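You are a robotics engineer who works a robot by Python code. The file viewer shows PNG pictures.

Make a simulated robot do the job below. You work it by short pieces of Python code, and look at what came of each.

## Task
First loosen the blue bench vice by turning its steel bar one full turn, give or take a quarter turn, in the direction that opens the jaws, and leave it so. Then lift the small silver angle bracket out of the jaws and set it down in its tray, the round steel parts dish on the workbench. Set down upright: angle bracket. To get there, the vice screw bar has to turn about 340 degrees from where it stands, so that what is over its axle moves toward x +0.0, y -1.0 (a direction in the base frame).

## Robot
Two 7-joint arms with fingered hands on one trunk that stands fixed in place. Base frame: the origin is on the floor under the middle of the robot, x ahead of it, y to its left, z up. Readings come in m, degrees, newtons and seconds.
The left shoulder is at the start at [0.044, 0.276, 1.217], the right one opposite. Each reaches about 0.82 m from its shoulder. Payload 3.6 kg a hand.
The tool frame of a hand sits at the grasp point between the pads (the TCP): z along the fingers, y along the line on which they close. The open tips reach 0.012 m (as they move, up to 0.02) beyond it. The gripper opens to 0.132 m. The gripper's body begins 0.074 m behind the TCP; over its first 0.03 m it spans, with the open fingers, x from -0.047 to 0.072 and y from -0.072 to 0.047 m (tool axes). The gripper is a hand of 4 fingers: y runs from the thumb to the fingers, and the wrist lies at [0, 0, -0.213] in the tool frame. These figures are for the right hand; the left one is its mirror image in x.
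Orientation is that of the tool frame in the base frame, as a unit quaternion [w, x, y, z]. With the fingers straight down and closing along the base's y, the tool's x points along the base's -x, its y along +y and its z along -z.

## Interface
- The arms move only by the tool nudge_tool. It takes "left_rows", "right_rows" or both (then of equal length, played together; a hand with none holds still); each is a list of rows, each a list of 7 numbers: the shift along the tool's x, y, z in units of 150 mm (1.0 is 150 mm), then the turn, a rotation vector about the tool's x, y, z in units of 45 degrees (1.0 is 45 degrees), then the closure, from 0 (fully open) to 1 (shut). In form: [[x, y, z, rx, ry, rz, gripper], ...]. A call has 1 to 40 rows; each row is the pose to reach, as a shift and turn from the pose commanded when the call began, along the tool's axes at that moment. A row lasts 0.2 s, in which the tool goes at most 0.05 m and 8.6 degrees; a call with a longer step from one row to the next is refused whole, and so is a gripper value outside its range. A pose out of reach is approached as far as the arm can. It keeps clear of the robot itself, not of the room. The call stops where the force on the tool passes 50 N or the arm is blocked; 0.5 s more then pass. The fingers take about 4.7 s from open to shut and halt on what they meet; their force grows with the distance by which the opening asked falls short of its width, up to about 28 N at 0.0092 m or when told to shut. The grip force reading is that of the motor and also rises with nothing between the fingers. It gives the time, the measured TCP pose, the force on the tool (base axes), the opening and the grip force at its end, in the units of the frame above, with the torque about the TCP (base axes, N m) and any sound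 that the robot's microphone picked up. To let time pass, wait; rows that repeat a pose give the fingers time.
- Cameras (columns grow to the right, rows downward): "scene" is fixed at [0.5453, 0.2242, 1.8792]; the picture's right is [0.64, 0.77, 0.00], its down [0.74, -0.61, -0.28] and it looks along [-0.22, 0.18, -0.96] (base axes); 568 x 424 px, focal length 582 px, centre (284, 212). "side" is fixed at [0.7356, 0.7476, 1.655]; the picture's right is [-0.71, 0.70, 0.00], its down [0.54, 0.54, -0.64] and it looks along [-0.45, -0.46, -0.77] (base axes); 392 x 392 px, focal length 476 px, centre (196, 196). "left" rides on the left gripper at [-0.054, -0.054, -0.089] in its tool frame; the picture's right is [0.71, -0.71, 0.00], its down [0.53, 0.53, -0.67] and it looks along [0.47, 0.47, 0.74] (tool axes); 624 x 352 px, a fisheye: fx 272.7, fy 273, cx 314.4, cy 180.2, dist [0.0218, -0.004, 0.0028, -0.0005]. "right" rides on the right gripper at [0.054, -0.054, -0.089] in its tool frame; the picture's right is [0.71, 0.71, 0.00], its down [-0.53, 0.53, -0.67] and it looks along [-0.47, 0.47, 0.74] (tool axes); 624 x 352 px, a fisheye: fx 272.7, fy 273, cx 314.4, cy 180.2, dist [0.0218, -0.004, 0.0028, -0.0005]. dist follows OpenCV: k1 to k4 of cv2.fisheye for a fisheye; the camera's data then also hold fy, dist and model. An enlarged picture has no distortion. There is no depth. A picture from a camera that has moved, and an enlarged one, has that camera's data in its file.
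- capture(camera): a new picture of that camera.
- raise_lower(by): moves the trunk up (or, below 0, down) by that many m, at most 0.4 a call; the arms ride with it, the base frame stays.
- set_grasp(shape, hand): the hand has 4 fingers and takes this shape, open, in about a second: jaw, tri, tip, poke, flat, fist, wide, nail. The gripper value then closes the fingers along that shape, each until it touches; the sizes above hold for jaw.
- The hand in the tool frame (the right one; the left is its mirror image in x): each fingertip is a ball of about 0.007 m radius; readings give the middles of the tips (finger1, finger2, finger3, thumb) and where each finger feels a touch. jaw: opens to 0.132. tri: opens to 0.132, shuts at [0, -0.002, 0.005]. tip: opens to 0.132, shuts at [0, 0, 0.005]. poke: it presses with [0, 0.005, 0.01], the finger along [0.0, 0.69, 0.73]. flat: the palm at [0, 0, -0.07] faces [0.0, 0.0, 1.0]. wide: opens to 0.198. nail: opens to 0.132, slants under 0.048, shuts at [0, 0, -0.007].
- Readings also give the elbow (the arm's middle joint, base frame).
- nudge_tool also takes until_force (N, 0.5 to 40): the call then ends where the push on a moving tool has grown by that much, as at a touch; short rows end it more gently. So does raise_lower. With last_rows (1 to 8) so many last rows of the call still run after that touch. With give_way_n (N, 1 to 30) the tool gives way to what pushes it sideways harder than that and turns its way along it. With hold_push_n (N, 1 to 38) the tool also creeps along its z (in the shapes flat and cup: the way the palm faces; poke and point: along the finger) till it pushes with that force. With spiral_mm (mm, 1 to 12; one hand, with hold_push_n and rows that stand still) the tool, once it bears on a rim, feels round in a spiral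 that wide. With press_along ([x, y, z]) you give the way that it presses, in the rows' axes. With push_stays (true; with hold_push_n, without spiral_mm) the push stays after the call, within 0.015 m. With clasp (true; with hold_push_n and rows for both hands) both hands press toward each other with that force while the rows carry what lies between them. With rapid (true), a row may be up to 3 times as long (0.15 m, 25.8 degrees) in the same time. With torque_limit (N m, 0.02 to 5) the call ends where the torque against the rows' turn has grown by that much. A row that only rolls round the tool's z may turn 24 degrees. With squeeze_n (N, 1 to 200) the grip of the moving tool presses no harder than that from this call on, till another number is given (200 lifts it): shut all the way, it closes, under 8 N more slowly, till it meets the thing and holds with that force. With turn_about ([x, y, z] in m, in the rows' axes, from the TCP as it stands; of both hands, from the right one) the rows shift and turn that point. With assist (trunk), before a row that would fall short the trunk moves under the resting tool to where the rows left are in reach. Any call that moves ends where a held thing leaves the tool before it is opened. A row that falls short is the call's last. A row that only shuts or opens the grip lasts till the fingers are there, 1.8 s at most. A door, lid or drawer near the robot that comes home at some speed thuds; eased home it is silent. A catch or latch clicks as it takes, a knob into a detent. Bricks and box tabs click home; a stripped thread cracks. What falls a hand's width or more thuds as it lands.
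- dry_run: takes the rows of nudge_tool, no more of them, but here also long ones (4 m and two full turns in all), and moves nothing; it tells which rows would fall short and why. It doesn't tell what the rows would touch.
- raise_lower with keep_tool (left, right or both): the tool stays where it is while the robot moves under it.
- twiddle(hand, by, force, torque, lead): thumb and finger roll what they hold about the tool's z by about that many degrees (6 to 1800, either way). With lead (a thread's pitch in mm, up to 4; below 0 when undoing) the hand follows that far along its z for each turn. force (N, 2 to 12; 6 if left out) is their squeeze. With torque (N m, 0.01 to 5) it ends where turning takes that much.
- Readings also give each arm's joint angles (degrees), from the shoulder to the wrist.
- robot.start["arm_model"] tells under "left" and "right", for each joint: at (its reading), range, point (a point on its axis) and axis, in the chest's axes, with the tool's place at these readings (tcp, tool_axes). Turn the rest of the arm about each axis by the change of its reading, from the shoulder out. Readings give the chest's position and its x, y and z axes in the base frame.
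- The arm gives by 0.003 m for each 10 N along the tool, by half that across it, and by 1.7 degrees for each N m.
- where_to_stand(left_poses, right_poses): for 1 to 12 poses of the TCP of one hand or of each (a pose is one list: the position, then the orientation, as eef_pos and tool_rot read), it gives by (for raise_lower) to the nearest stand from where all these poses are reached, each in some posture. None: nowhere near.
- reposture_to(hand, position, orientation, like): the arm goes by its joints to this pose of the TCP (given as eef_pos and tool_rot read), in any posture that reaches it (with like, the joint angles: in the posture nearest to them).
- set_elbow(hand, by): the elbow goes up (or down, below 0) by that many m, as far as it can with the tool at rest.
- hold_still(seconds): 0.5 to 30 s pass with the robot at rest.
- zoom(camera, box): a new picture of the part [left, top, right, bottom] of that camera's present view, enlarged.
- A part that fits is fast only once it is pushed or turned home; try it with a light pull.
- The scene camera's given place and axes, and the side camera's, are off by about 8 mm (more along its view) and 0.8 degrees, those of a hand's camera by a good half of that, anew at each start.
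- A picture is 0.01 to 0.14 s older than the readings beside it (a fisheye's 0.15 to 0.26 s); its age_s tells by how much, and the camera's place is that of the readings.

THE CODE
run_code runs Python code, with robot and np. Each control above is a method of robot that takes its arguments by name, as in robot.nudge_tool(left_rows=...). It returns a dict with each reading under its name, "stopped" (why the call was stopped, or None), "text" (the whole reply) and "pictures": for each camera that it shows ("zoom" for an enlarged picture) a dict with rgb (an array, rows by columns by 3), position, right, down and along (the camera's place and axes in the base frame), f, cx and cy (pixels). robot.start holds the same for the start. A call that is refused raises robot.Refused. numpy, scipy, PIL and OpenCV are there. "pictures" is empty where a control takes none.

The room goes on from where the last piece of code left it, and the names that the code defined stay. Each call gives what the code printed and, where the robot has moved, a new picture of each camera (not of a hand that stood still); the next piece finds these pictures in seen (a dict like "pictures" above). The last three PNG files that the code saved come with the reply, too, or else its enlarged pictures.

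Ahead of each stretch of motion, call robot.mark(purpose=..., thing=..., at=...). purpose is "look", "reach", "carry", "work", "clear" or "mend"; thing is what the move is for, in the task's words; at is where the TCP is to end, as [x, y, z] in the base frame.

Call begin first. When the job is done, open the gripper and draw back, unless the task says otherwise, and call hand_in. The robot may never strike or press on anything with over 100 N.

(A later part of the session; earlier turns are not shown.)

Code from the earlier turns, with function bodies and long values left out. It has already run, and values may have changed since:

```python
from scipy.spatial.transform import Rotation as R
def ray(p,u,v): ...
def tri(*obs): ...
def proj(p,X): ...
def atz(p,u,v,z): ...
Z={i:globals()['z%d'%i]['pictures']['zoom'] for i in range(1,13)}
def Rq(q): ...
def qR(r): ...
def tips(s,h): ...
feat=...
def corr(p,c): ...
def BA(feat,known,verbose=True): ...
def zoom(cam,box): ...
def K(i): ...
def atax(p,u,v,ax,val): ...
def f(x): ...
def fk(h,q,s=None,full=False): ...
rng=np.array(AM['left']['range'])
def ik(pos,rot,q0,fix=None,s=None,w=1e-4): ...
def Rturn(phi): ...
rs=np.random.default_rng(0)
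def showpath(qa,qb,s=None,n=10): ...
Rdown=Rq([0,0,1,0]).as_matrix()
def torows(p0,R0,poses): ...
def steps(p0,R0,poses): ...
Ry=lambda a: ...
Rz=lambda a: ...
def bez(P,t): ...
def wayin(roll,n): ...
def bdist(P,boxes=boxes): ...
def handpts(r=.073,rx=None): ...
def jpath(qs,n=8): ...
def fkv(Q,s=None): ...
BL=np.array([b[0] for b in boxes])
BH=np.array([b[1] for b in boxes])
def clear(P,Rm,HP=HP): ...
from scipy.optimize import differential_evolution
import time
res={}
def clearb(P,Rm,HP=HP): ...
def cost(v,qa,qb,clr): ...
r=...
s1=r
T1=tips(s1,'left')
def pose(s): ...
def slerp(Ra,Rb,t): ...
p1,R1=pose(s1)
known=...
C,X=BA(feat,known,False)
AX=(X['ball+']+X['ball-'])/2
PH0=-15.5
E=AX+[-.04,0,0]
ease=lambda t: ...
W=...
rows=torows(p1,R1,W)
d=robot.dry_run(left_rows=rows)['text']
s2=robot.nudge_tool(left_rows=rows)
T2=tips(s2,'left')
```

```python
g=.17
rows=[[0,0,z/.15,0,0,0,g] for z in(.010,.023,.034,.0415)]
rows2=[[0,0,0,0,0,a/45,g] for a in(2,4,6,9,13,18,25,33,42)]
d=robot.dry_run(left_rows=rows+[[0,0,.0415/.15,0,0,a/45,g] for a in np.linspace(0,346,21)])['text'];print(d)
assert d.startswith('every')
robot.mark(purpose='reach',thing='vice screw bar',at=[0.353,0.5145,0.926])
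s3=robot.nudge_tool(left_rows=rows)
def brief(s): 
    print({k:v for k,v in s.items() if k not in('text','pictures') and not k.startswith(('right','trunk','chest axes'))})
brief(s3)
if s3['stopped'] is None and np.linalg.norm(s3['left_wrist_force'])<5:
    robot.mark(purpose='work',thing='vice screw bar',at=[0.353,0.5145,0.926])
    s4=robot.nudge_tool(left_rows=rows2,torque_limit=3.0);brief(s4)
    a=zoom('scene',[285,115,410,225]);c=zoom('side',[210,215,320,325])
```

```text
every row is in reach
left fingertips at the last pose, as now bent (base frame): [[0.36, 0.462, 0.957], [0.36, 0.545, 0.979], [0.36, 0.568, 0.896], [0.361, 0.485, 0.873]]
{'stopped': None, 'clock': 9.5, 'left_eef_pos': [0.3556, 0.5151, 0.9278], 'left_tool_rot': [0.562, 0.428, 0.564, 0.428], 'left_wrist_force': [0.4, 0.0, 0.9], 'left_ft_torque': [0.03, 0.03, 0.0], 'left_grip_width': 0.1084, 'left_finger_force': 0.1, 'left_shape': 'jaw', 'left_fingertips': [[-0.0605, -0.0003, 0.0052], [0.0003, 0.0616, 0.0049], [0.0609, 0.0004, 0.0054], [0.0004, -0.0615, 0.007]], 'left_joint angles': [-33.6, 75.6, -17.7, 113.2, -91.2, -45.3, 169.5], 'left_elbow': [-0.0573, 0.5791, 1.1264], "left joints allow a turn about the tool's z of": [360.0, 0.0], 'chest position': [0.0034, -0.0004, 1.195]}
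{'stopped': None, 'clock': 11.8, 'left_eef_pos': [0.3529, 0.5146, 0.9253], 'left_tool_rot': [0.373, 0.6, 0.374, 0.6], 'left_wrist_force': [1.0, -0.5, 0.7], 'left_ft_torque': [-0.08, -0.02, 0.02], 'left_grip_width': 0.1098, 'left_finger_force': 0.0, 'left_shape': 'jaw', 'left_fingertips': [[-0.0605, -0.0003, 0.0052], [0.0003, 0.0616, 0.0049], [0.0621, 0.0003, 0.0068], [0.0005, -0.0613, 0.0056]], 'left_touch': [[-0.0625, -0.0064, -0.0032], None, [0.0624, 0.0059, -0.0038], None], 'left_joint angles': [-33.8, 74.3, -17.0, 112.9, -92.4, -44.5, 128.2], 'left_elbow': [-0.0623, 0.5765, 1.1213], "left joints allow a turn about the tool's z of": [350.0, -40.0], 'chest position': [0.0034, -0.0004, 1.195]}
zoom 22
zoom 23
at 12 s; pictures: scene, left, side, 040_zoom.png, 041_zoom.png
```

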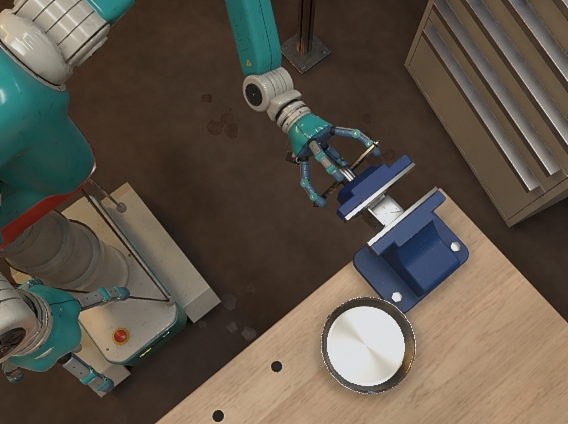

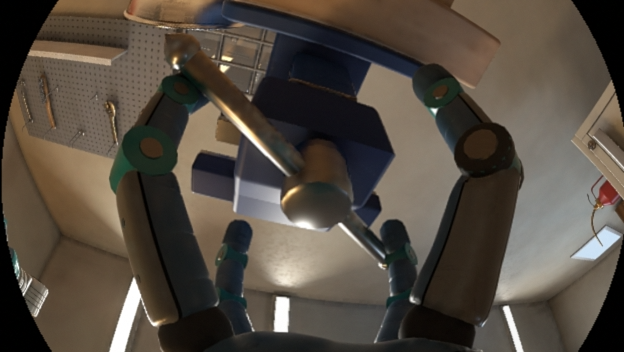

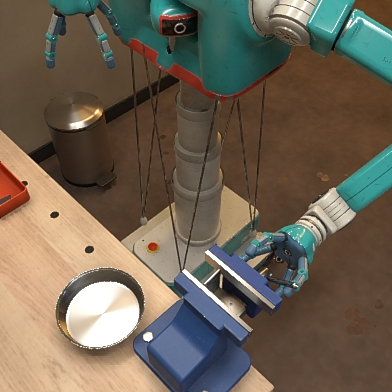

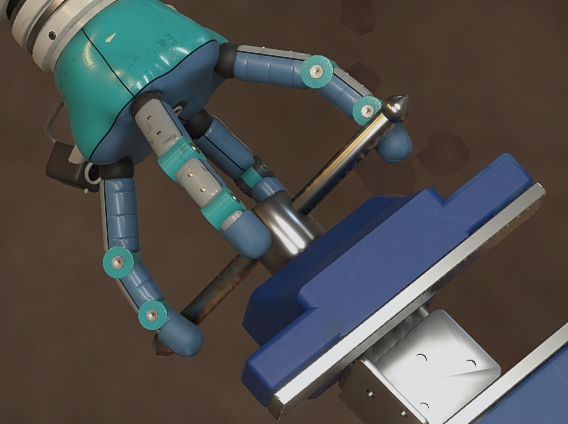

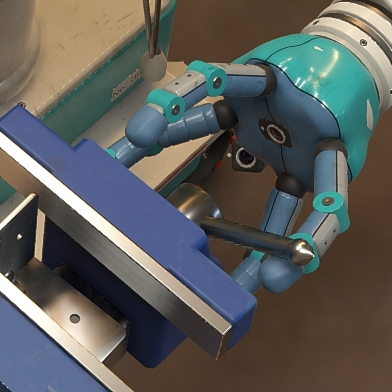

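```python
b,e=tri((K(22),396,108),(K(23),301,251));ang=np.degrees(np.arctan2(b[2]-AX[2],b[1]-AX[1]));print(b,e,ang)
assert 32<ang<41
rem=343-ang
v=np.array([6,11,15]+[18]*14+[14,9,4.]);A=np.cumsum(v)/v.sum()*rem
rows=[[0,0,0,0,0,float(a)/45,g] for a in A]
rowsd=[[0,0,float(-.003*a/rem/.15),0,0,float(a)/45,g] for a in A]
d=robot.dry_run(left_rows=rowsd)['text'];print(d);assert d.startswith('every')
robot.mark(purpose='work',thing='vice screw bar',at=[0.350,0.5145,0.926])
try: s5=robot.nudge_tool(left_rows=rowsd,torque_limit=1.5)
except robot.Refused as e:
    print('refused',e);s5=robot.nudge_tool(left_rows=rows,torque_limit=1.5)
brief(s5)
a=zoom('scene',[285,115,425,240]);c=zoom('side',[190,205,320,335])
```

```text
[0.353 0.574 0.974] [0. 0.] 37.58162536949209
every row is in reach
left fingertips at the last pose, as now bent (base frame): [[0.357, 0.461, 0.955], [0.357, 0.544, 0.98], [0.358, 0.569, 0.897], [0.358, 0.485, 0.872]]
{'stopped': None, 'clock': 16.3, 'left_eef_pos': [0.352, 0.5143, 0.9273], 'left_tool_rot': [0.606, 0.364, 0.608, 0.36], 'left_wrist_force': [0.1, -1.6, 0.2], 'left_ft_torque': [-0.08, 0.0, 0.0], 'left_grip_width': 0.1095, 'left_finger_force': 0.0, 'left_shape': 'jaw', 'left_fingertips': [[-0.0626, -0.0004, 0.0049], [0.0003, 0.0616, 0.0049], [0.0613, -0.0008, 0.0043], [0.0005, -0.0613, 0.0056]], 'left_touch': [[-0.0625, -0.0058, -0.0063], None, [0.0621, 0.006, -0.0058], None], 'left_joint angles': [-38.1, 58.7, -1.8, 112.8, -106.8, -27.4, -172.1], 'left_elbow': [-0.114, 0.5374, 1.0697], "left joints allow a turn about the tool's z of": [40.0, -350.0], 'chest position': [0.0037, 0.0002, 1.1962]}
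zoom 24
zoom 25
at 16 s; pictures: scene, left, side, 045_zoom.png, 046_zoom.png
```

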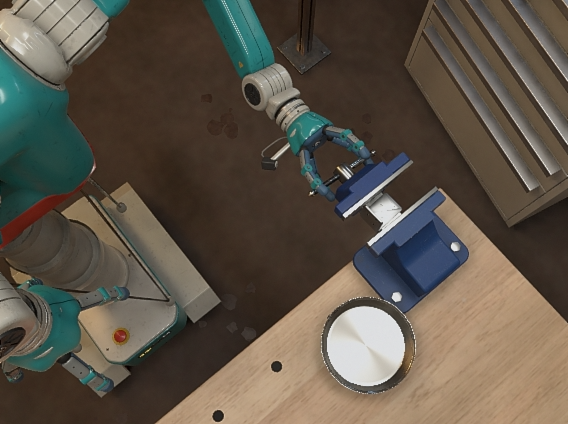

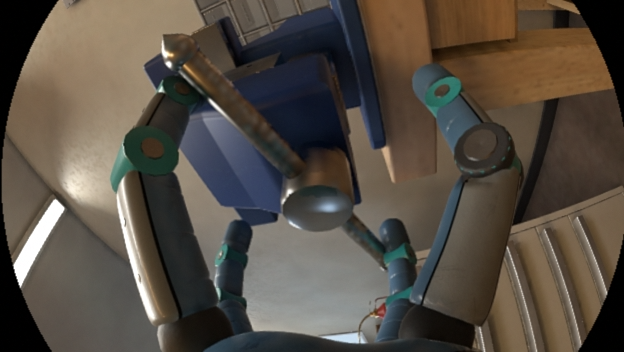

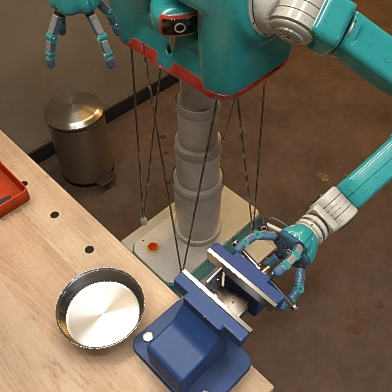

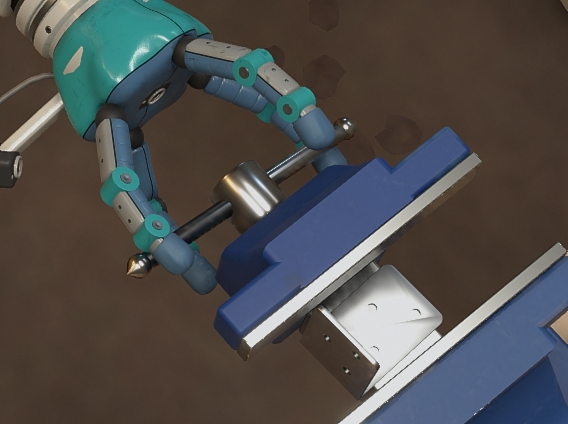

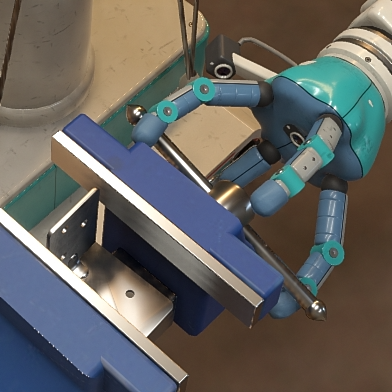

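```python
bp,_=tri((K(24),344,128),(K(25),316,310));bm,_=tri((K(24),139,266),(K(25),136,114));d=bp-bm
print(bp,bm,'turn',360+np.degrees(np.arctan2(d[2],d[1])))
print('mj+',tri((K(24),478,157),(K(25),254,297)))
a=zoom('scene',[358,185,412,235]);c=zoom('side',[195,260,255,320])
p5,R5=pose(s5)
PG=np.array([.4445,.4815,1.05])
print('roll to Rdown',np.degrees(R.from_matrix((Ry(90)@R5).T@Rdown).as_rotvec()))
HPT=handpts(.06,.10)
pb=p5+[-.045,0,0];Rb=R5@Rz(-4)
roll=np.degrees(R.from_matrix((Ry(90)@Rb).T@Rdown).as_rotvec())[2]
def over(yaw,n=22,pw=1.3):
    o=[];fix=R.from_matrix((Ry(90)@Rb@Rz(roll)).T@Rdown).as_rotvec()
    for u in np.linspace(0,1,n+1)[1:]:
        t=.7*u+.3*ease(u)
        p=bez([pb,[.27,.51,1.06],[.36,.485,1.13],PG],t)
        o.append((p,Rz(yaw*np.sin(np.pi*t))@Ry(90*t**pw)@Rb@Rz(roll*t)@R.from_rotvec(fix*t).as_matrix(),min(.78,u*n*.2/4.7)))
    return o
for yaw in(5,0,-5,-10,-15,-20,-30):
    W=over(yaw);cl=clearb(np.array([w[0] for w in W]),np.array([w[1] for w in W]),HPT).min(0)
    print(yaw,steps(pb,Rb,W).max(0),cl,robot.dry_run(left_rows=torows(p5,R5,[(pb,Rb,g)]+W))['text'].split('\n')[0])
```

```text
[0.348 0.584 0.904] [0.348 0.442 0.953] turn 341.1183924892068
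mj+ (array([0.419, 0.582, 1.012]), array([0.001, 0.001]))
zoom 26
zoom 27
roll to Rdown [ -0.34   -0.17  -61.621]
5 [0.015 5.88 ] [0.038 0.034 0.161 0.13  0.259] every row is in reach
0 [0.015 5.983] [0.038 0.035 0.161 0.13  0.262] every row is in reach
-5 [0.015 6.15 ] [0.038 0.035 0.161 0.13  0.262] every row is in reach
-10 [0.015 6.39 ] [0.038 0.034 0.161 0.13  0.262] left hand would fall short: row 8, 9, 10, 11 (row 8: joint 1 at its end (1 is at the shoulder); short by 0.005 m and 2.0 degrees; another posture of the arm reaches the last pose; with assist the robot looks for a place from which the rows are in reach)
-15 [0.015 6.691] [0.038 0.033 0.16  0.13  0.262] left hand would fall short: row 8, 9, 10, 11, 12, 13, 14, 15, 16, 17, 18 (row 8: joint 1, 5 at its end (1 is at the shoulder); short by 0.008 m and 3.0 degrees; another posture of the arm reaches the last pose; with assist the robot looks for a place from which the rows are in reach)
-20 [0.015 7.058] [0.038 0.03  0.159 0.13  0.261] left hand would fall short: row 8, 9, 10, 11, 12, 13, 14, 15, 16, 17, 18, 19, 20, 21, 22 (row 8: joint 1, 5 at its end (1 is at the shoulder); short by 0.013 m and 4.0 degrees; another posture of the arm reaches the last pose; with assist the robot looks for a place from which the rows are in reach)
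-30 [0.015 7.892] [0.038 0.025 0.158 0.13  0.26 ] left hand would fall short: row 7, 8, 9, 10, 11, 12, 13, 14, 15, 16, 17, 18, 19, 20, 21, 22, 23 (row 7: joint 1, 5 at its end (1 is at the shoulder); short by 0.004 m and 1.0 degrees; another posture of the arm reaches the last pose; with assist the robot looks for a place from which the rows are in reach)
at 16 s; pictures: scene, side, 048_zoom.png, 049_zoom.png
```

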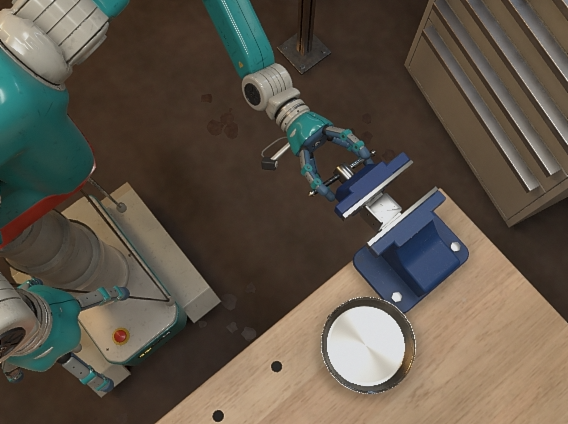

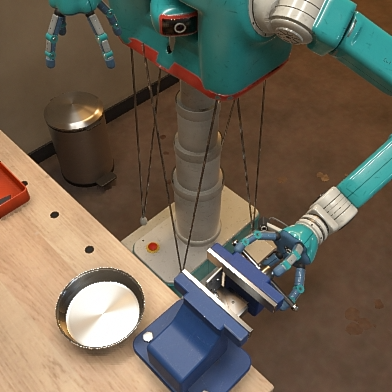

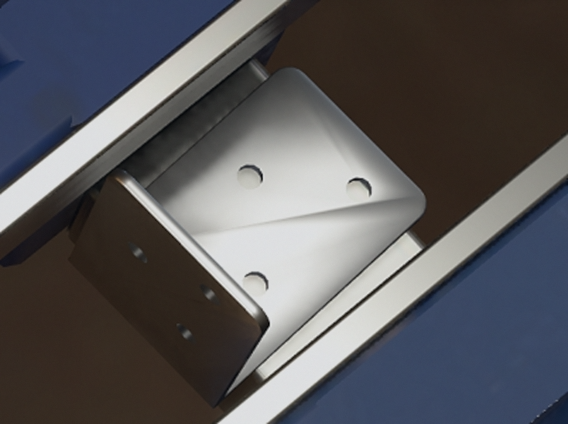

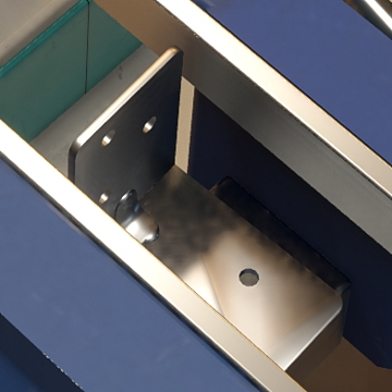

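```python
ta,e1=tri((K(26),120,172),(K(27),174,50));tb,e2=tri((K(26),264,318),(K(27),76,146));print(ta.round(4).tolist(),tb.round(4).tolist(),e1,e2)
for i,pts in((26,[(125,177),(258,310)]),(27,[(168,55),(82,139)])):
    A_,B_=[atz(K(i),u,v,1.004) for u,v in pts];d=B_-A_;print(A_,B_,np.degrees(np.arctan2(d[1],d[0])))
A_,B_=atz(K(26),260,367,.9475),atz(K(26),415,221,.9475);d=B_-A_;print('base +x edge',A_,B_,np.degrees(np.arctan2(-d[0],d[1])))
A_,B_=atz(K(26),152,187,.9475),atz(K(26),273,74,.9475);d=B_-A_;print('base -x edge',A_,B_,np.degrees(np.arctan2(-d[0],d[1])))
print('base end',atz(K(26),360,128,.9475),'outer corners',atz(K(26),68,257,.945),atz(K(26),218,406,.945))
A_,B_=atz(K(26),220,422,1.006),atz(K(26),567,136,1.006);d=B_-A_;print('fixed jaw',A_,B_,np.degrees(np.arctan2(-d[0],d[1])))
for yaw in(2,5,8,12,18):
  for n in(19,):
    W=over(yaw,n)
    print(yaw,n,steps(pb,Rb,W).max(0),robot.dry_run(left_rows=torows(p5,R5,[(pb,Rb,g)]+W+[(PG+[0,0,-.055],Rdown,.8),(PG+[0,0,.04],Rdown,.8),(np.array([.588,.335,1.02]),Rdown,.8),(np.array([.588,.335,.945]),Rdown,.8)]))['text'].split('\n')[0])
```

```text
[0.4256, 0.4808, 1.003] [0.4621, 0.4829, 1.0036] [0.001 0.001] [0. 0.]
[0.426 0.481 1.004] [0.46  0.483 1.004] 3.439941540677082
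[0.429 0.481 1.004] [0.46  0.483 1.004] 3.059649768215245
base +x edge [0.464 0.493 0.948] [0.461 0.536 0.948] 3.656861836938779
base -x edge [0.424 0.501 0.948] [0.421 0.534 0.948] 3.8662313546498037
base end [0.44  0.54  0.948] outer corners [0.424 0.48  0.945] [0.464 0.482 0.945]
fixed jaw [0.471 0.463 1.006] [0.471 0.548 1.006] -0.009414169769111412
2 19 [0.017 6.874] left hand would fall short: row 23, 24 (row 23: joint 1, 2 at its end (1 is at the shoulder); short by 0.139 m and 0.0 degrees; another posture of the arm reaches the last pose; with assist the robot looks for a place from which the rows are in reach)
5 19 [0.017 6.803] left hand would fall short: row 23, 24 (row 23: joint 1, 2 at its end (1 is at the shoulder); short by 0.139 m and 0.0 degrees; another posture of the arm reaches the last pose; with assist the robot looks for a place from which the rows are in reach)
8 19 [0.017 6.764] left hand would fall short: row 9, 10, 11, 23, 24 (row 9: joint 1, 4, 5 at its end (1 is at the shoulder); short by 0.01 m and 4.0 degrees; another posture of the arm reaches the last pose; with assist the robot looks for a place from which the rows are in reach)
12 19 [0.017 6.721] left hand would fall short: row 8, 9, 10, 11, 12, 13, 23, 24 (row 8: joint 4, 5 at its end (1 is at the shoulder); short by 0.014 m and 5.0 degrees; another posture of the arm reaches the last pose; with assist the robot looks for a place from which the rows are in reach)
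18 19 [0.017 6.714] left hand would fall short: row 7, 8, 9, 10, 11, 12, 13, 14, 15, 16, 17, 18, 23, 24 (row 7: joint 4 at its end (1 is at the shoulder); short by 0.013 m and 5.0 degrees; another posture of the arm reaches the last pose; with assist the robot looks for a place from which the rows are in reach)
at 16 s; pictures: scene, side
```

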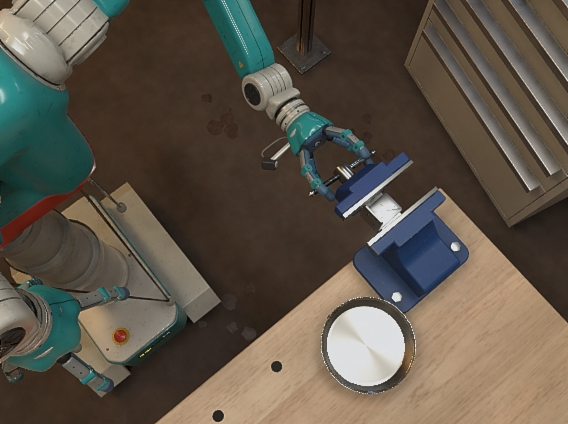

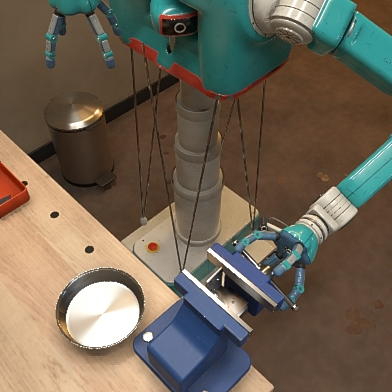

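```python
def jac(q,s):
    Q=np.vstack([q,q+np.eye(7)*.01]);P,Rm=fkv(Q,s)
    J=np.vstack([(P[1:]-P[0]).T,R.from_matrix(Rm[1:]@Rm[0].T).as_rotvec().T])/np.radians(.01)
    return P[0],Rm[0],J
def follow(q,poses,s):
    q=np.array(q,float);o=[]
    for p,Rm,_ in poses:
        for k in range(4):
            P,Rc,J=jac(q,s);e=np.r_[p-P,R.from_matrix(Rm@Rc.T).as_rotvec()]
            q=np.clip(q+np.degrees(J.T@np.linalg.solve(J@J.T+1e-5*np.eye(6),e)),rng[:,0],rng[:,1])
        o.append(q)
    return np.array(o)
Wv=[(bez([p1,[.282,AX[1],AX[2]],E],t),slerp(R1,Rturn(PH0),t),.17) for t in np.linspace(0,1,20)]
print('model check',follow(s1['left_joint angles'],Wv,s1)[-1],s2['left_joint angles'])
q5=np.array(s5['left_joint angles'])
RG=Rz(3.5)@Rdown
BL[1][0]=.333;BH[1][2]=.96;BL[1][2]=.897;BL[0][0]=.363
HPT=handpts(.073,.10)
out=[]
for U in([.29,.50,1.02],[.29,.50,1.06],[.31,.50,1.09],[.34,.50,1.11],[.29,.54,1.06],[.32,.54,1.10]):
  for pit in(10,25,40,55):
    Ru=Ry(pit)@Rb@Rz(-20)
    W=[(pb,Rb,g)]+[(bez([pb,[.265,.5145,.5*(pb[2]+U[2])],U],t),slerp(Rb,Ru,t),g) for t in np.linspace(0,1,13)[1:]]
    Q=follow(q5,W,s5);qu=Q[-1];err=np.linalg.norm(fkv(qu,s5)[0][0]-U)
    c1=clearb(*fkv(Q,s5),HPT).min()
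    for zz in(1.07,):
      for q2 in(64,76):
        qp,e=ik(np.array([.444,.482,zz]),RG,np.array([45,q2,-30,92,-100,100,-70.]),fix={1:q2},s=s5)
        P,Rm=fkv(jpath([qu,qp],30),s5)
        print(U,pit,qu.round(0),round(err,3),round(c1,3),'|',q2,round(e,3),clearb(P,Rm,HPT).min().round(3),'len',np.linalg.norm(np.diff(P,axis=0),axis=1).sum().round(2),'xmax',P[:,0].max().round(2),'ymin',P[:,1].min().round(2),'zmin',P[:,2].min().round(2))
print(qp)
```

```text
model check [-43.204  71.486 -11.673 114.949 -99.378 -45.229 172.   ] [-41.7, 77.6, -17.1, 115.4, -95.0, -51.4, 172.1]
[0.29, 0.5, 1.02] 10 [ -66.   63.   27.  136.  -74.  -17. -169.] 0.013 0.03 | 64 0.023 0.0 len 0.33 xmax 0.45 ymin 0.41 zmin 0.95
[0.29, 0.5, 1.02] 10 [ -66.   63.   27.  136.  -74.  -17. -169.] 0.013 0.03 | 76 0.0 0.0 len 0.35 xmax 0.45 ymin 0.39 zmin 0.94
[0.29, 0.5, 1.02] 25 [ -66.   68.   49.  142.  -50.   -9. -172.] 0.147 0.02 | 64 0.023 0.0 len 0.29 xmax 0.45 ymin 0.4 zmin 1.01
[0.29, 0.5, 1.02] 25 [ -66.   68.   49.  142.  -50.   -9. -172.] 0.147 0.02 | 76 0.0 0.0 len 0.31 xmax 0.45 ymin 0.38 zmin 1.01
[0.29, 0.5, 1.02] 40 [ -66.   96.   49.  143. -106.  -28. -111.] 0.298 0.008 | 64 0.023 0.0 len 0.36 xmax 0.47 ymin 0.27 zmin 1.04
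[0.29, 0.5, 1.02] 40 [ -66.   96.   49.  143. -106.  -28. -111.] 0.298 0.008 | 76 0.0 0.0 len 0.35 xmax 0.47 ymin 0.27 zmin 1.04
[0.29, 0.5, 1.02] 55 [ -39.   63.   47.  138. -107.   74. -109.] 0.0 0.013 | 64 0.023 0.0 len 0.2 xmax 0.44 ymin 0.48 zmin 0.99
[0.29, 0.5, 1.02] 55 [ -39.   63.   47.  138. -107.   74. -109.] 0.0 0.013 | 76 0.0 0.0 len 0.21 xmax 0.44 ymin 0.46 zmin 0.99
[0.29, 0.5, 1.06] 10 [ -66.   62.   38.  140.  -62.  -13. -172.] 0.045 0.03 | 64 0.023 0.0 len 0.32 xmax 0.45 ymin 0.39 zmin 0.98
[0.29, 0.5, 1.06] 10 [ -66.   62.   38.  140.  -62.  -13. -172.] 0.045 0.03 | 76 0.0 0.0 len 0.35 xmax 0.45 ymin 0.38 zmin 0.98
[0.29, 0.5, 1.06] 25 [ -66.   63.   58.  144.  -49.   -5. -172.] 0.151 0.025 | 64 0.023 0.0 len 0.31 xmax 0.45 ymin 0.4 zmin 1.02
[0.29, 0.5, 1.06] 25 [ -66.   63.   58.  144.  -49.   -5. -172.] 0.151 0.025 | 76 0.0 0.0 len 0.34 xmax 0.45 ymin 0.38 zmin 1.02
[0.29, 0.5, 1.06] 40 [ -64.   66.   59.  142. -109.   44. -106.] 0.0 0.017 | 64 0.023 0.0 len 0.25 xmax 0.44 ymin 0.48 zmin 0.99
[0.29, 0.5, 1.06] 40 [ -64.   66.   59.  142. -109.   44. -106.] 0.0 0.017 | 76 0.0 0.0 len 0.25 xmax 0.44 ymin 0.47 zmin 0.98
[0.29, 0.5, 1.06] 55 [  40.   25.   79.  144.  164.  115. -172.] 0.218 0.008 | 64 0.023 0.056 len 0.94 xmax 0.44 ymin 0.31 zmin 1.07
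[0.29, 0.5, 1.06] 55 [  40.   25.   79.  144.  164.  115. -172.] 0.218 0.008 | 76 0.0 0.058 len 0.98 xmax 0.44 ymin 0.29 zmin 1.07
[0.31, 0.5, 1.09] 10 [ -66.   67.   47.  141.  -52.  -15. -172.] 0.074 0.03 | 64 0.023 0.0 len 0.3 xmax 0.45 ymin 0.4 zmin 1.01
[0.31, 0.5, 1.09] 10 [ -66.   67.   47.  141.  -52.  -15. -172.] 0.074 0.03 | 76 0.0 0.0 len 0.33 xmax 0.45 ymin 0.38 zmin 1.01
[0.31, 0.5, 1.09] 25 [ -66.   66.   62.  143.  -47.   -4. -172.] 0.147 0.027 | 64 0.023 0.001 len 0.31 xmax 0.45 ymin 0.4 zmin 1.03
[0.31, 0.5, 1.09] 25 [ -66.   66.   62.  143.  -47.   -4. -172.] 0.147 0.027 | 76 0.0 0.0 len 0.33 xmax 0.45 ymin 0.39 zmin 1.03
[0.31, 0.5, 1.09] 40 [ -55.   68.   61.  140. -105.   53. -105.] 0.0 0.017 | 64 0.023 0.0 len 0.21 xmax 0.44 ymin 0.48 zmin 1.01
[0.31, 0.5, 1.09] 40 [ -55.   68.   61.  140. -105.   53. -105.] 0.0 0.017 | 76 0.0 0.0 len 0.21 xmax 0.44 ymin 0.47 zmin 1.01
[0.31, 0.5, 1.09] 55 [  10.  147.  -50.  137. -145.  -12.  -32.] 0.057 0.011 | 64 0.023 0.007 len 0.33 xmax 0.48 ymin 0.46 zmin 1.05
[0.31, 0.5, 1.09] 55 [  10.  147.  -50.  137. -145.  -12.  -32.] 0.057 0.011 | 76 0.0 0.009 len 0.33 xmax 0.47 ymin 0.46 zmin 1.05
[0.34, 0.5, 1.11] 10 [ -66.   73.   54.  140.  -43.  -17. -172.] 0.094 0.03 | 64 0.023 0.0 len 0.29 xmax 0.45 ymin 0.4 zmin 1.03
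[0.34, 0.5, 1.11] 10 [ -66.   73.   54.  140.  -43.  -17. -172.] 0.094 0.03 | 76 0.0 0.0 len 0.31 xmax 0.45 ymin 0.39 zmin 1.03
[0.34, 0.5, 1.11] 25 [ -66.   74.   64.  140.  -45.   -7. -172.] 0.148 0.024 | 64 0.023 0.0 len 0.28 xmax 0.45 ymin 0.42 zmin 1.04
[0.34, 0.5, 1.11] 25 [ -66.   74.   64.  140.  -45.   -7. -172.] 0.148 0.024 | 76 0.0 0.0 len 0.3 xmax 0.45 ymin 0.4 zmin 1.04
[0.34, 0.5, 1.11] 40 [ -66.   79.   69.  135. -103.   45.  -99.] 0.004 0.026 | 64 0.023 0.007 len 0.22 xmax 0.44 ymin 0.48 zmin 1.02
[0.34, 0.5, 1.11] 40 [ -66.   79.   69.  135. -103.   45.  -99.] 0.004 0.026 | 76 0.0 0.003 len 0.21 xmax 0.44 ymin 0.48 zmin 1.02
[0.34, 0.5, 1.11] 55 [ -66.   88.   76.  128.  -90.   60. -103.] 0.022 0.022 | 64 0.023 0.025 len 0.22 xmax 0.44 ymin 0.48 zmin 1.04
[0.34, 0.5, 1.11] 55 [ -66.   88.   76.  128.  -90.   60. -103.] 0.022 0.022 | 76 0.0 0.023 len 0.2 xmax 0.44 ymin 0.48 zmin 1.04
[0.29, 0.54, 1.06] 10 [ -66.   58.   40.  133.  -99.   -4. -138.] 0.016 0.03 | 64 0.023 0.0 len 0.33 xmax 0.45 ymin 0.46 zmin 0.95
[0.29, 0.54, 1.06] 10 [ -66.   58.   40.  133.  -99.   -4. -138.] 0.016 0.03 | 76 0.0 0.0 len 0.35 xmax 0.45 ymin 0.44 zmin 0.95
[0.29, 0.54, 1.06] 25 [ -66.   62.   59.  137.  -51.    1. -172.] 0.137 0.03 | 64 0.023 0.0 len 0.3 xmax 0.45 ymin 0.42 zmin 1.02
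[0.29, 0.54, 1.06] 25 [ -66.   62.   59.  137.  -51.    1. -172.] 0.137 0.03 | 76 0.0 0.0 len 0.33 xmax 0.45 ymin 0.4 zmin 1.02
[0.29, 0.54, 1.06] 40 [ -28.    4.   46.  144. -125.   85. -123.] 0.177 0.022 | 64 0.023 0.0 len 0.38 xmax 0.45 ymin 0.36 zmin 0.91
[0.29, 0.54, 1.06] 40 [ -28.    4.   46.  144. -125.   85. -123.] 0.177 0.022 | 76 0.0 0.0 len 0.41 xmax 0.45 ymin 0.34 zmin 0.91
[0.29, 0.54, 1.06] 55 [ -57.   73.   62.  130.  -94.   63. -115.] 0.0 0.011 | 64 0.023 0.0 len 0.22 xmax 0.44 ymin 0.48 zmin 1.01
[0.29, 0.54, 1.06] 55 [ -57.   73.   62.  130.  -94.   63. -115.] 0.0 0.011 | 76 0.0 0.0 len 0.22 xmax 0.44 ymin 0.48 zmin 1.0
[0.32, 0.54, 1.1] 10 [ -66.   67.   49.  134.  -55.   -8. -172.] 0.049 0.03 | 64 0.023 0.0 len 0.29 xmax 0.45 ymin 0.42 zmin 1.01
[0.32, 0.54, 1.1] 10 [ -66.   67.   49.  134.  -55.   -8. -172.] 0.049 0.03 | 76 0.0 0.0 len 0.31 xmax 0.45 ymin 0.41 zmin 1.0
[0.32, 0.54, 1.1] 25 [ -66.   66.   65.  136.  -48.    1. -170.] 0.143 0.03 | 64 0.023 0.0 len 0.31 xmax 0.45 ymin 0.43 zmin 1.03
[0.32, 0.54, 1.1] 25 [ -66.   66.   65.  136.  -48.    1. -170.] 0.143 0.03 | 76 0.0 0.0 len 0.33 xmax 0.45 ymin 0.41 zmin 1.03
[0.32, 0.54, 1.1] 40 [ -66.   72.   75.  132.  -87.   36. -119.] 0.086 0.02 | 64 0.023 0.007 len 0.24 xmax 0.44 ymin 0.48 zmin 1.03
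[0.32, 0.54, 1.1] 40 [ -66.   72.   75.  132.  -87.   36. -119.] 0.086 0.02 | 76 0.0 0.004 len 0.24 xmax 0.44 ymin 0.47 zmin 1.03
[0.32, 0.54, 1.1] 55 [   2.   53.   51.  127. -110.  115. -121.] 0.005 0.014 | 64 0.023 0.049 len 0.15 xmax 0.44 ymin 0.47 zmin 1.07
[0.32, 0.54, 1.1] 55 [   2.   53.   51.  127. -110.  115. -121.] 0.005 0.014 | 76 0.0 0.049 len 0.17 xmax 0.44 ymin 0.46 zmin 1.07
[ 47.507  76.    -24.135  91.642 -94.731 110.11  -64.126]
at 16 s; pictures: none, as the robot has not moved
```

```python
HPJ=handpts(.07)
def backoff(dx,dz,n=4):
    return [(bez([p5,p5+[-dx*.9,0,0],p5+[-dx,0,dz]],t),R5@Rz(-4*min(1,2*t)),g) for t in np.linspace(0,1,n+1)[1:]]
PG=np.array([.444,.4815,1.035])
def leg2(pv,rv,n=16):
    mid=np.array([.5*(pv[0]+PG[0])+.03,PG[1],max(pv[2],1.09)+.02])
    return [(bez([pv,mid,PG],t),slerp(rv,RG,min(1,t*1.1)),0) for t in np.linspace(0,1,n+1)[1:]]
def cost2(v,qa):
    P,Rm=fkv(jpath([qa,v],24),s5)
    c=np.linalg.norm(np.diff(P,axis=0),axis=1).sum()+0.1*np.linalg.norm(np.diff(Rm[:,:,2],axis=0),axis=1).sum()
    c+=np.linalg.norm(P[-1]-PG)+0.1*np.arccos(np.clip(-Rm[-1][2,2],-1,1))+0.02*R.from_matrix(Rm[-1].T@RG).magnitude()
    c+=0.0004*(np.linalg.norm(v-qa)+np.linalg.norm(v-qp))
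    c+=10*max(0,P[0,2]-P[:,2].min()-.03)
    return c+5*np.maximum(0,.04-clearb(P,Rm,HPJ).min(1)).sum()+20*max(0,.05-clearb(P[-1:],Rm[-1:],HPT).min())
qp,e=ik(PG,RG,np.array([55,82,-45,92,-90,95,-66.]),fix={1:82},s=s5);print(qp)
for dx,dz in((.07,0.0),(.08,.05)):
    qa=follow(q5,backoff(dx,dz,10),s5)[-1]
    o=differential_evolution(cost2,[(-10,90),(20,80),(-70,50),(80,138),(-145,-40),(30,108),(-160,0)],args=(qa,),seed=1,maxiter=100,popsize=12,tol=1e-4)
    res[(dx,dz)]=o.x;print(dx,dz,qa,o.x,o.fun);showpath(qa,o.x,s5,n=6);print(clearb(*fkv(jpath([qa,o.x],40),s5),HPJ).min(0))
```

```text
[ 51.239  82.    -39.943  93.304 -89.126  97.373 -63.723]
0.07 0.0 [ -51.236   61.853   -1.62   116.078 -112.665  -38.106 -162.405] [  48.965   79.798  -70.     138.    -145.      51.079 -159.041] 1.7409732501617514
0.0 [0.282 0.514 0.927] z [ 1.    -0.003 -0.005] elbow [-0.149  0.537  1.117] tips xmax 0.294 zmin 0.866
0.2 [0.341 0.399 0.911] z [ 0.941 -0.325 -0.096] elbow [-0.089  0.555  1.085] tips xmax 0.371 zmin 0.849
0.3 [0.366 0.301 0.907] z [ 0.791 -0.574 -0.211] elbow [-0.023  0.566  1.072] tips xmax 0.408 zmin 0.842
0.5 [0.371 0.236 0.905] z [ 0.618 -0.692 -0.372] elbow [0.04  0.572 1.078] tips xmax 0.423 zmin 0.836
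0.7 [0.372 0.211 0.902] z [ 0.5   -0.663 -0.558] elbow [0.097 0.573 1.101] tips xmax 0.432 zmin 0.835
0.8 [0.383 0.219 0.908] z [ 0.483 -0.509 -0.713] elbow [0.141 0.569 1.137] tips xmax 0.448 zmin 0.849
1.0 [0.405 0.252 0.933] z [ 0.565 -0.278 -0.777] elbow [0.171 0.564 1.182] tips xmax 0.47 zmin 0.889
[0.005 0.009 0.04  0.056 0.175]
0.08 0.05 [ -61.471   63.864    9.074  124.214 -108.219  -36.153 -163.195] [  50.302   79.972  -69.939  137.955 -144.814   36.449  -52.575] 1.7833400506282018
0.0 [0.272 0.514 0.977] z [ 1.    -0.003 -0.005] elbow [-0.167  0.537  1.158] tips xmax 0.284 zmin 0.916
0.2 [0.328 0.405 0.958] z [ 0.951 -0.306 -0.05 ] elbow [-0.11   0.556  1.112] tips xmax 0.359 zmin 0.9
0.3 [0.357 0.305 0.954] z [ 0.817 -0.565 -0.115] elbow [-0.043  0.569  1.087] tips xmax 0.407 zmin 0.887
0.5 [0.365 0.231 0.952] z [ 0.65  -0.724 -0.232] elbow [0.025 0.575 1.085] tips xmax 0.428 zmin 0.881
0.7 [0.368 0.19  0.948] z [ 0.519 -0.758 -0.395] elbow [0.088 0.575 1.104] tips xmax 0.436 zmin 0.877
0.8 [0.379 0.183 0.948] z [ 0.479 -0.677 -0.559] elbow [0.139 0.571 1.139] tips xmax 0.447 zmin 0.882
1.0 [0.404 0.201 0.963] z [ 0.544 -0.511 -0.666] elbow [0.173 0.563 1.186] tips xmax 0.467 zmin 0.902
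[0.006 0.    0.075 0.078 0.105]
at 16 s; pictures: none, as the robot has not moved
```

```python
PH=np.array([.444,.4815,1.085])
def cost3(x,qa):
    v,w=x[:7],x[7:]
    P,Rm=fkv(jpath([qa,v,w],16),s5)
    c=np.linalg.norm(np.diff(P,axis=0),axis=1).sum()+0.1*np.linalg.norm(np.diff(Rm[:,:,2],axis=0),axis=1).sum()+0.02*np.linalg.norm(np.diff(Rm[:,:,0],axis=0),axis=1).sum()
    c+=np.linalg.norm(P[-1]-PG)+0.1*np.arccos(np.clip(-Rm[-1][2,2],-1,1))+0.02*R.from_matrix(Rm[-1].T@RG).magnitude()
    c+=0.0004*(np.linalg.norm(v-qa)+np.linalg.norm(v-w)+np.linalg.norm(w-qp))
    return c+5*np.maximum(0,.04-clearb(P,Rm,HPJ).min(1)).sum()+20*max(0,.05-clearb(P[-1:],Rm[-1:],HPT).min())
qa=follow(q5,backoff(.065,0.02,10),s5)[-1]
bnds=[(-62,40),(20,85),(-40,70),(90,139),(-150,-40),(-80,80),(-165,0)]+[(5,70),(40,84),(-50,50),(80,130),(-130,-60),(40,108),(-130,-30)]
x0=np.r_[[-50,55,20,135,-110,-10,-140],[20,65,0,110,-105,80,-90]]
t0=time.time()
o=differential_evolution(cost3,bnds,args=(qa,),seed=1,maxiter=150,popsize=8,tol=1e-4,x0=x0);print(time.time()-t0)
v,w=o.x[:7],o.x[7:];print(qa,v,w,o.fun);showpath(qa,v,s5,n=4);showpath(v,w,s5,n=6);print(clearb(*fkv(jpath([qa,v,w],40),s5),HPJ).min(0))
```

```text
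13.535984992980957
[ -53.43    62.524    2.387  119.227 -109.833  -35.794 -163.767] [ -58.144   60.788    0.587  137.482 -114.75   -25.007 -156.483] [  14.367   62.923    3.105  129.266 -104.148   83.454  -71.503] 0.8567143046984015
0.0 [0.287 0.514 0.947] z [ 1.    -0.003 -0.005] elbow [-0.153  0.539  1.127] tips xmax 0.299 zmin 0.886
0.2 [0.284 0.48  0.951] z [ 0.997 -0.069 -0.026] elbow [-0.157  0.536  1.129] tips xmax 0.3 zmin 0.892
0.5 [0.279 0.445 0.957] z [ 0.99  -0.134 -0.041] elbow [-0.162  0.533  1.131] tips xmax 0.299 zmin 0.901
0.8 [0.273 0.412 0.966] z [ 0.979 -0.198 -0.051] elbow [-0.167  0.531  1.133] tips xmax 0.297 zmin 0.913
1.0 [0.265 0.38  0.977] z [ 0.964 -0.261 -0.057] elbow [-0.172  0.528  1.135] tips xmax 0.293 zmin 0.923
0.0 [0.265 0.38  0.977] z [ 0.964 -0.261 -0.057] elbow [-0.172  0.528  1.135] tips xmax 0.293 zmin 0.923
0.2 [0.308 0.352 0.961] z [ 0.899 -0.401 -0.176] elbow [-0.134  0.54   1.101] tips xmax 0.35 zmin 0.898
0.3 [0.343 0.33  0.956] z [ 0.811 -0.499 -0.305] elbow [-0.091  0.55   1.075] tips xmax 0.395 zmin 0.887
0.5 [0.371 0.316 0.959] z [ 0.712 -0.545 -0.441] elbow [-0.042  0.556  1.058] tips xmax 0.427 zmin 0.889
0.7 [0.392 0.311 0.973] z [ 0.616 -0.536 -0.578] elbow [0.008 0.56  1.052] tips xmax 0.447 zmin 0.907
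0.8 [0.406 0.315 0.997] z [ 0.53  -0.471 -0.705] elbow [0.059 0.56  1.055] tips xmax 0.457 zmin 0.937
1.0 [0.412 0.328 1.031] z [ 0.461 -0.357 -0.812] elbow [0.108 0.557 1.069] tips xmax 0.473 zmin 0.98
[0.043 0.04  0.09  0.082 0.137]
at 16 s; pictures: none, as the robot has not moved
```

```python
pb=p5+[-.05,0,0];Rb=R5@Rz(-4)
rollg=np.degrees(R.from_matrix((Ry(90)@Rb).T@Rdown).as_rotvec())[2]
fixg=R.from_matrix((Ry(90)@Rb@Rz(rollg)).T@RG).as_rotvec()
def arc(x,n=20,h=0):
    y1,y2,z1,z2,x1,x2,a1,a2,w1,w2=x;o=[]
    for t in np.linspace(0,1,n+1)[1:]:
        p=bez([pb+[0,0,h],[x1,y1,z1],[x2,y2,z2],PG],t)
        pit=float(bez([0,a1,a2,90],t));yaw=float(bez([0,w1,w2,0],t))
        o.append((p,Rz(yaw)@Ry(pit)@Rb@Rz(rollg*t)@R.from_rotvec(fixg*t).as_matrix(),min(.78,t*n*.2/4.7)))
    return o
tail=[(PG+[0,0,-.042],RG,.8),(PG+[0,0,.05],RG,.8),(np.array([.588,.335,1.02]),RG,.8),(np.array([.588,.335,.942]),RG,.8)]
def dry(W,h=0):
    return robot.dry_run(left_rows=torows(p5,R5,[(pb,Rb,g)]+[(p-[0,0,h],r,gg) for p,r,gg in W+tail]))['text'].split('\n')[0][:120]
def clr(W,HP=HPT): return clearb(np.array([w[0] for w in W]),np.array([w[1] for w in W]),HP).min()
t0=time.time()
for h in(.10,.13,.16):
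  for yw in(-12,-5,3):
    W=arc([.51,.485,1.10,1.12,.31,.42,25,65,yw,yw],h=h);print(h,yw,round(clr(W),3),dry(W,h))
print(time.time()-t0)
cands=[]
while time.time()-t0<45:
    x=rs.uniform([.47,.46,1.02,1.08,.25,.36,-35,10,-25,-25],[.58,.56,1.14,1.16,.31,.47,25,70,15,15])
    W=arc(x)
    if clr(W)<.022: continue
    d=dry(W);cands.append((x,d))
    if 'row 23' not in d and '24' not in d.split('(')[0]: print(x.round(2),d)
print(len(cands))
```

```text
0.1 -12 0.023 every row is in reach
0.1 -5 0.023 every row is in reach
0.1 3 0.023 every row is in reach
0.13 -12 0.023 every row is in reach
0.13 -5 0.023 every row is in reach
0.13 3 0.023 every row is in reach
0.16 -12 0.023 every row is in reach
0.16 -5 0.023 every row is in reach
0.16 3 0.023 every row is in reach
2.323277473449707
[  0.55   0.51   1.12   1.13   0.26   0.43 -24.64  59.42   2.24  12.59] every row is in reach
[  0.54   0.47   1.06   1.15   0.28   0.4  -14.54  59.48  -6.83  12.93] every row is in reach
[ 0.55  0.47  1.05  1.11  0.3   0.36 18.4  30.08 -0.34 12.43] every row is in reach
[  0.53   0.46   1.04   1.12   0.28   0.37  -7.46  56.83   3.23 -10.24] every row is in reach
[  0.53   0.48   1.14   1.14   0.27   0.46   7.74  29.99  12.18 -12.03] every row is in reach
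[ 0.57  0.49  1.03  1.15  0.28  0.36 11.56 29.29 13.08 14.38] every row is in reach
[  0.57   0.48   1.04   1.15   0.28   0.42  11.07  38.53  10.62 -16.04] every row is in reach
[  0.52   0.48   1.06   1.11   0.29   0.42  22.41  58.47   4.74 -13.13] every row is in reach
[  0.5    0.51   1.06   1.09   0.26   0.4  -14.83  66.47  -0.8    9.79] every row is in reach
[ 0.48  0.55  1.07  1.13  0.26  0.4  -5.12 39.84  7.79 -5.17] every row is in reach
[  0.54   0.48   1.1    1.12   0.25   0.36 -17.25  15.84   2.52  -6.57] every row is in reach
[  0.5    0.54   1.05   1.11   0.26   0.46  21.01  48.51  10.53 -10.22] every row is in reach
[ 0.55  0.55  1.06  1.11  0.25  0.44 16.73 35.21 10.37  7.99] every row is in reach
[ 0.56  0.47  1.03  1.1   0.26  0.39 20.4  64.39 -0.28 11.26] every row is in reach
[  0.48   0.49   1.02   1.09   0.28   0.37 -15.59  45.53   9.49 -15.86] every row is in reach
[ 0.54  0.5   1.04  1.16  0.27  0.37 -2.5  22.41  7.03  2.63] every row is in reach
[ 0.48  0.47  1.1   1.1   0.29  0.42 -3.1  64.   -6.08 11.55] every row is in reach
[  0.53   0.54   1.07   1.12   0.3    0.37  15.26  56.88  13.84 -13.43] every row is in reach
[ 0.51  0.51  1.1   1.12  0.28  0.38 -2.03 22.8  -0.11 14.19] every row is in reach
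[ 0.48  0.52  1.11  1.11  0.28  0.44 16.69 33.62  8.48  7.49] every row is in reach
[ 0.56  0.47  1.08  1.12  0.26  0.44 -7.76 47.21  9.53  3.34] every row is in reach
[ 0.52  0.53  1.02  1.14  0.27  0.4  24.97 21.14  5.09 -9.36] every row is in reach
[ 0.55  0.51  1.07  1.15  0.25  0.47  3.5  59.54  5.78 10.4 ] every row is in reach
[ 0.48  0.54  1.14  1.09  0.29  0.45 22.09 60.59  4.95  5.81] every row is in reach
[ 0.56  0.48  1.12  1.11  0.25  0.46 11.03 36.83  1.16  2.09] every row is in reach
[ 0.51  0.52  1.08  1.08  0.25  0.41 17.67 14.28  8.18 -3.55] every row is in reach
[ 0.47  0.54  1.07  1.16  0.27  0.4   4.92 52.35  2.51  8.25] every row is in reach
[ 0.48  0.49  1.09  1.12  0.26  0.45 16.42 61.5   0.55  5.51] every row is in reach
[ 0.56  0.5   1.1   1.13  0.27  0.38 -1.8  29.42  5.55  8.78] every row is in reach
[ 0.47  0.46  1.03  1.11  0.27  0.45 15.53 60.09 -5.68 -2.64] every row is in reach
[  0.48   0.5    1.1    1.09   0.27   0.39  21.81  10.07 -16.96  14.35] every row is in reach
[ 0.48  0.52  1.14  1.16  0.25  0.43 -6.43 13.09  3.18 -4.77] every row is in reach
[  0.56   0.48   1.03   1.11   0.29   0.36  13.04  45.94   8.22 -11.34] every row is in reach
[  0.51   0.47   1.04   1.1    0.27   0.41  -7.24  66.58  11.65 -21.31] every row is in reach
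[ 0.49  0.49  1.03  1.13  0.29  0.39 13.68 64.78 11.43  1.58] every row is in reach
[ 0.56  0.47  1.06  1.1   0.26  0.4   0.93 41.51 14.34 10.91] every row is in reach
[ 0.48  0.53  1.05  1.15  0.31  0.37 13.56 27.35 -4.47  3.54] every row is in reach
126
at 16 s; pictures: scene, side
```

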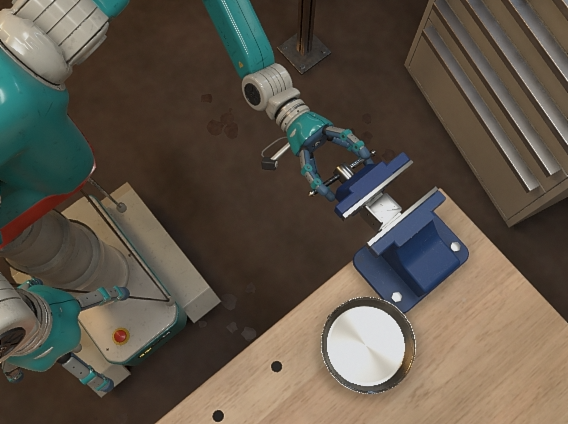

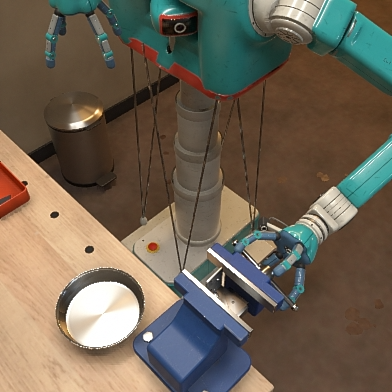

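```python
rows=[[0,0,z/.15,0,0,a/45,g] for z,a in((-.003,-2.5),(-.018,-4),(-.038,-4),(-.05,-4))]
robot.mark(purpose='clear',thing='vice screw bar',at=[0.301,0.5145,0.927])
s6=robot.nudge_tool(left_rows=rows);brief(s6)
assert s6['stopped'] is None and s6['left_eef_pos'][0]<.306
robot.mark(purpose='reach',thing='angle bracket',at=[0.444,0.4818,0.994])
s7=robot.raise_lower(by=0.12);brief(s7)
assert s7['stopped'] is None
s8=robot.set_grasp(shape='tip',hand='left');brief(s8)
```

```text
{'stopped': None, 'clock': 17.6, 'left_eef_pos': [0.301, 0.5134, 0.9269], 'left_tool_rot': [0.618, 0.344, 0.619, 0.342], 'left_wrist_force': [0.0, 0.7, -0.2], 'left_ft_torque': [0.03, -0.04, 0.0], 'left_grip_width': 0.1097, 'left_finger_force': 0.0, 'left_shape': 'jaw', 'left_fingertips': [[-0.0626, -0.0004, 0.0049], [0.0003, 0.0616, 0.0049], [0.0615, 0.0001, 0.0053], [0.0005, -0.0613, 0.0056]], 'left_joint angles': [-47.8, 53.8, 3.6, 115.6, -121.0, -28.1, -157.6], 'left_elbow': [-0.1596, 0.5157, 1.0811], "left joints allow a turn about the tool's z of": [50.0, -340.0], 'chest position': [0.0036, 0.0001, 1.1958]}
{'stopped': None, 'clock': 19.6, 'left_eef_pos': [0.3021, 0.515, 1.0469], 'left_tool_rot': [0.618, 0.344, 0.618, 0.343], 'left_wrist_force': [0.0, 0.5, 0.1], 'left_ft_torque': [0.03, 0.01, 0.02], 'left_grip_width': 0.1097, 'left_finger_force': 0.0, 'left_shape': 'jaw', 'left_fingertips': [[-0.0626, -0.0004, 0.0049], [0.0003, 0.0616, 0.0049], [0.0615, 0.0001, 0.0053], [0.0005, -0.0613, 0.0056]], 'left_joint angles': [-46.9, 47.6, 7.4, 115.3, -133.6, -22.3, -148.0], 'left_elbow': [-0.1727, 0.4958, 1.1785], 'chest position': [-0.0001, 0.0008, 1.3138]}
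{'stopped': None, 'clock': 20.5, 'left_eef_pos': [0.3019, 0.5149, 1.0474], 'left_tool_rot': [0.618, 0.344, 0.618, 0.342], 'left_wrist_force': [0.9, -0.2, 0.3], 'left_ft_torque': [0.02, 0.05, 0.0], 'left_grip_width': 0.1313, 'left_finger_force': 0.1, 'left_shape': 'tip', 'left_fingertips': [[-0.0934, -0.0002, -0.0081], [0.0, 0.0726, 0.0049], [0.0962, 0.0004, -0.009], [-0.0001, -0.0732, 0.0053]], 'left_joint angles': [-47.0, 47.6, 7.5, 115.4, -133.5, -22.3, -148.0], 'left_elbow': [-0.1727, 0.4958, 1.1785], 'chest position': [-0.0002, 0.0007, 1.3138]}
at 21 s; pictures: scene, right, left, side
```

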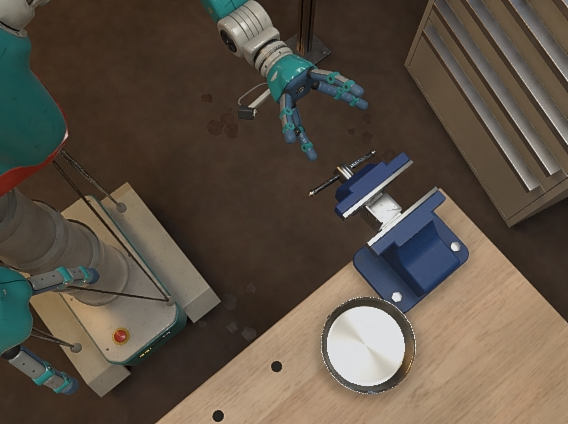

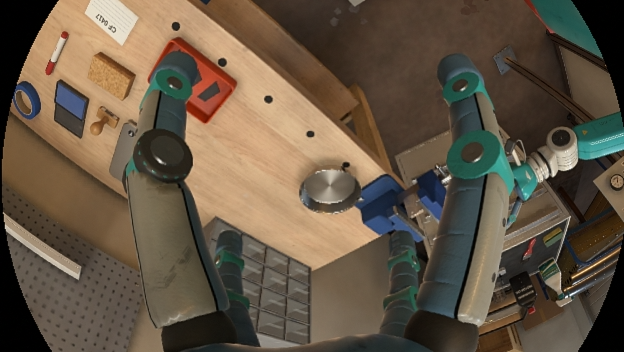

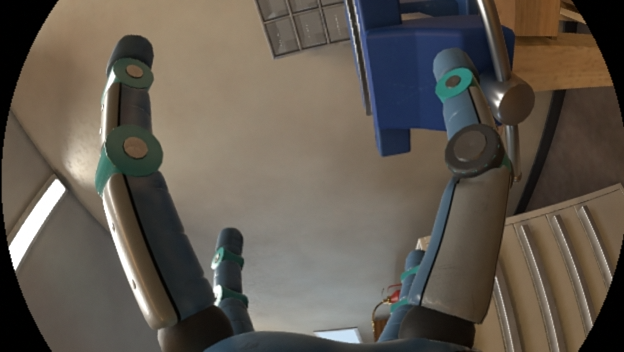

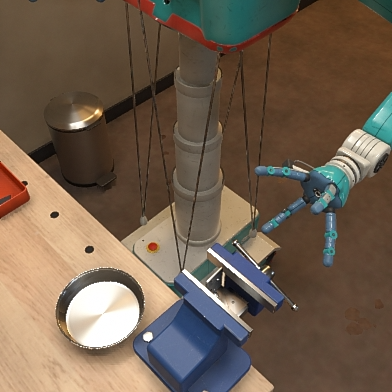

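```python
pb,Rb=pose(s8)
rollg=np.degrees(R.from_matrix((Ry(90)@Rb).T@Rdown).as_rotvec())[2]
fixg=R.from_matrix((Ry(90)@Rb@Rz(rollg)).T@RG).as_rotvec()
PG=np.array([.444,.4818,1.032])
def dry(W): return robot.dry_run(left_rows=torows(pb,Rb,W+tail))['text'].split('\n')[0][:160]
for yw in(-10,-4,2,8,14,20):
    W=arc([.51,.485,1.12,1.125,.315,.435,25,75,yw,yw],n=19)
    Q=follow(s8['left_joint angles'],arc([.51,.485,1.12,1.125,.315,.435,25,75,yw,yw],n=95),s8)
    print(yw,steps(pb,Rb,W).max(0),round(clr(W[:-3]),3),dry(W),Q[-1].round(0),'q5 range',Q[:,4].min().round(),Q[:,4].max().round(),'min|q6|',np.abs(Q[:,5]).min().round(1))
```

```text
-10 [0.014 6.404] 0.048 every row is in reach [  33.   68.  -29.   90. -106.   94.  -67.] q5 range -133.0 -101.0 min|q6| 0.6
-4 [0.014 6.43 ] 0.048 every row is in reach [  30.   63.  -20.   90. -112.   99.  -69.] q5 range -133.0 -109.0 min|q6| 0.3
2 [0.014 6.477] 0.047 every row is in reach [  27.   57.  -12.   90. -119.  106.  -72.] q5 range -133.0 -116.0 min|q6| 0.1
8 [0.014 6.543] 0.047 every row is in reach [  26.   50.   -4.   90. -127.  112.  -76.] q5 range -135.0 -124.0 min|q6| 1.2
14 [0.014 6.637] 0.046 every row is in reach [  26.   46.    0.   90. -132.  115.  -79.] q5 range -141.0 -127.0 min|q6| 1.5
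20 [0.014 6.759] 0.046 every row is in reach [  26.   46.    0.   90. -132.  115.  -79.] q5 range -147.0 -128.0 min|q6| 1.0
at 21 s; pictures: scene, side
```

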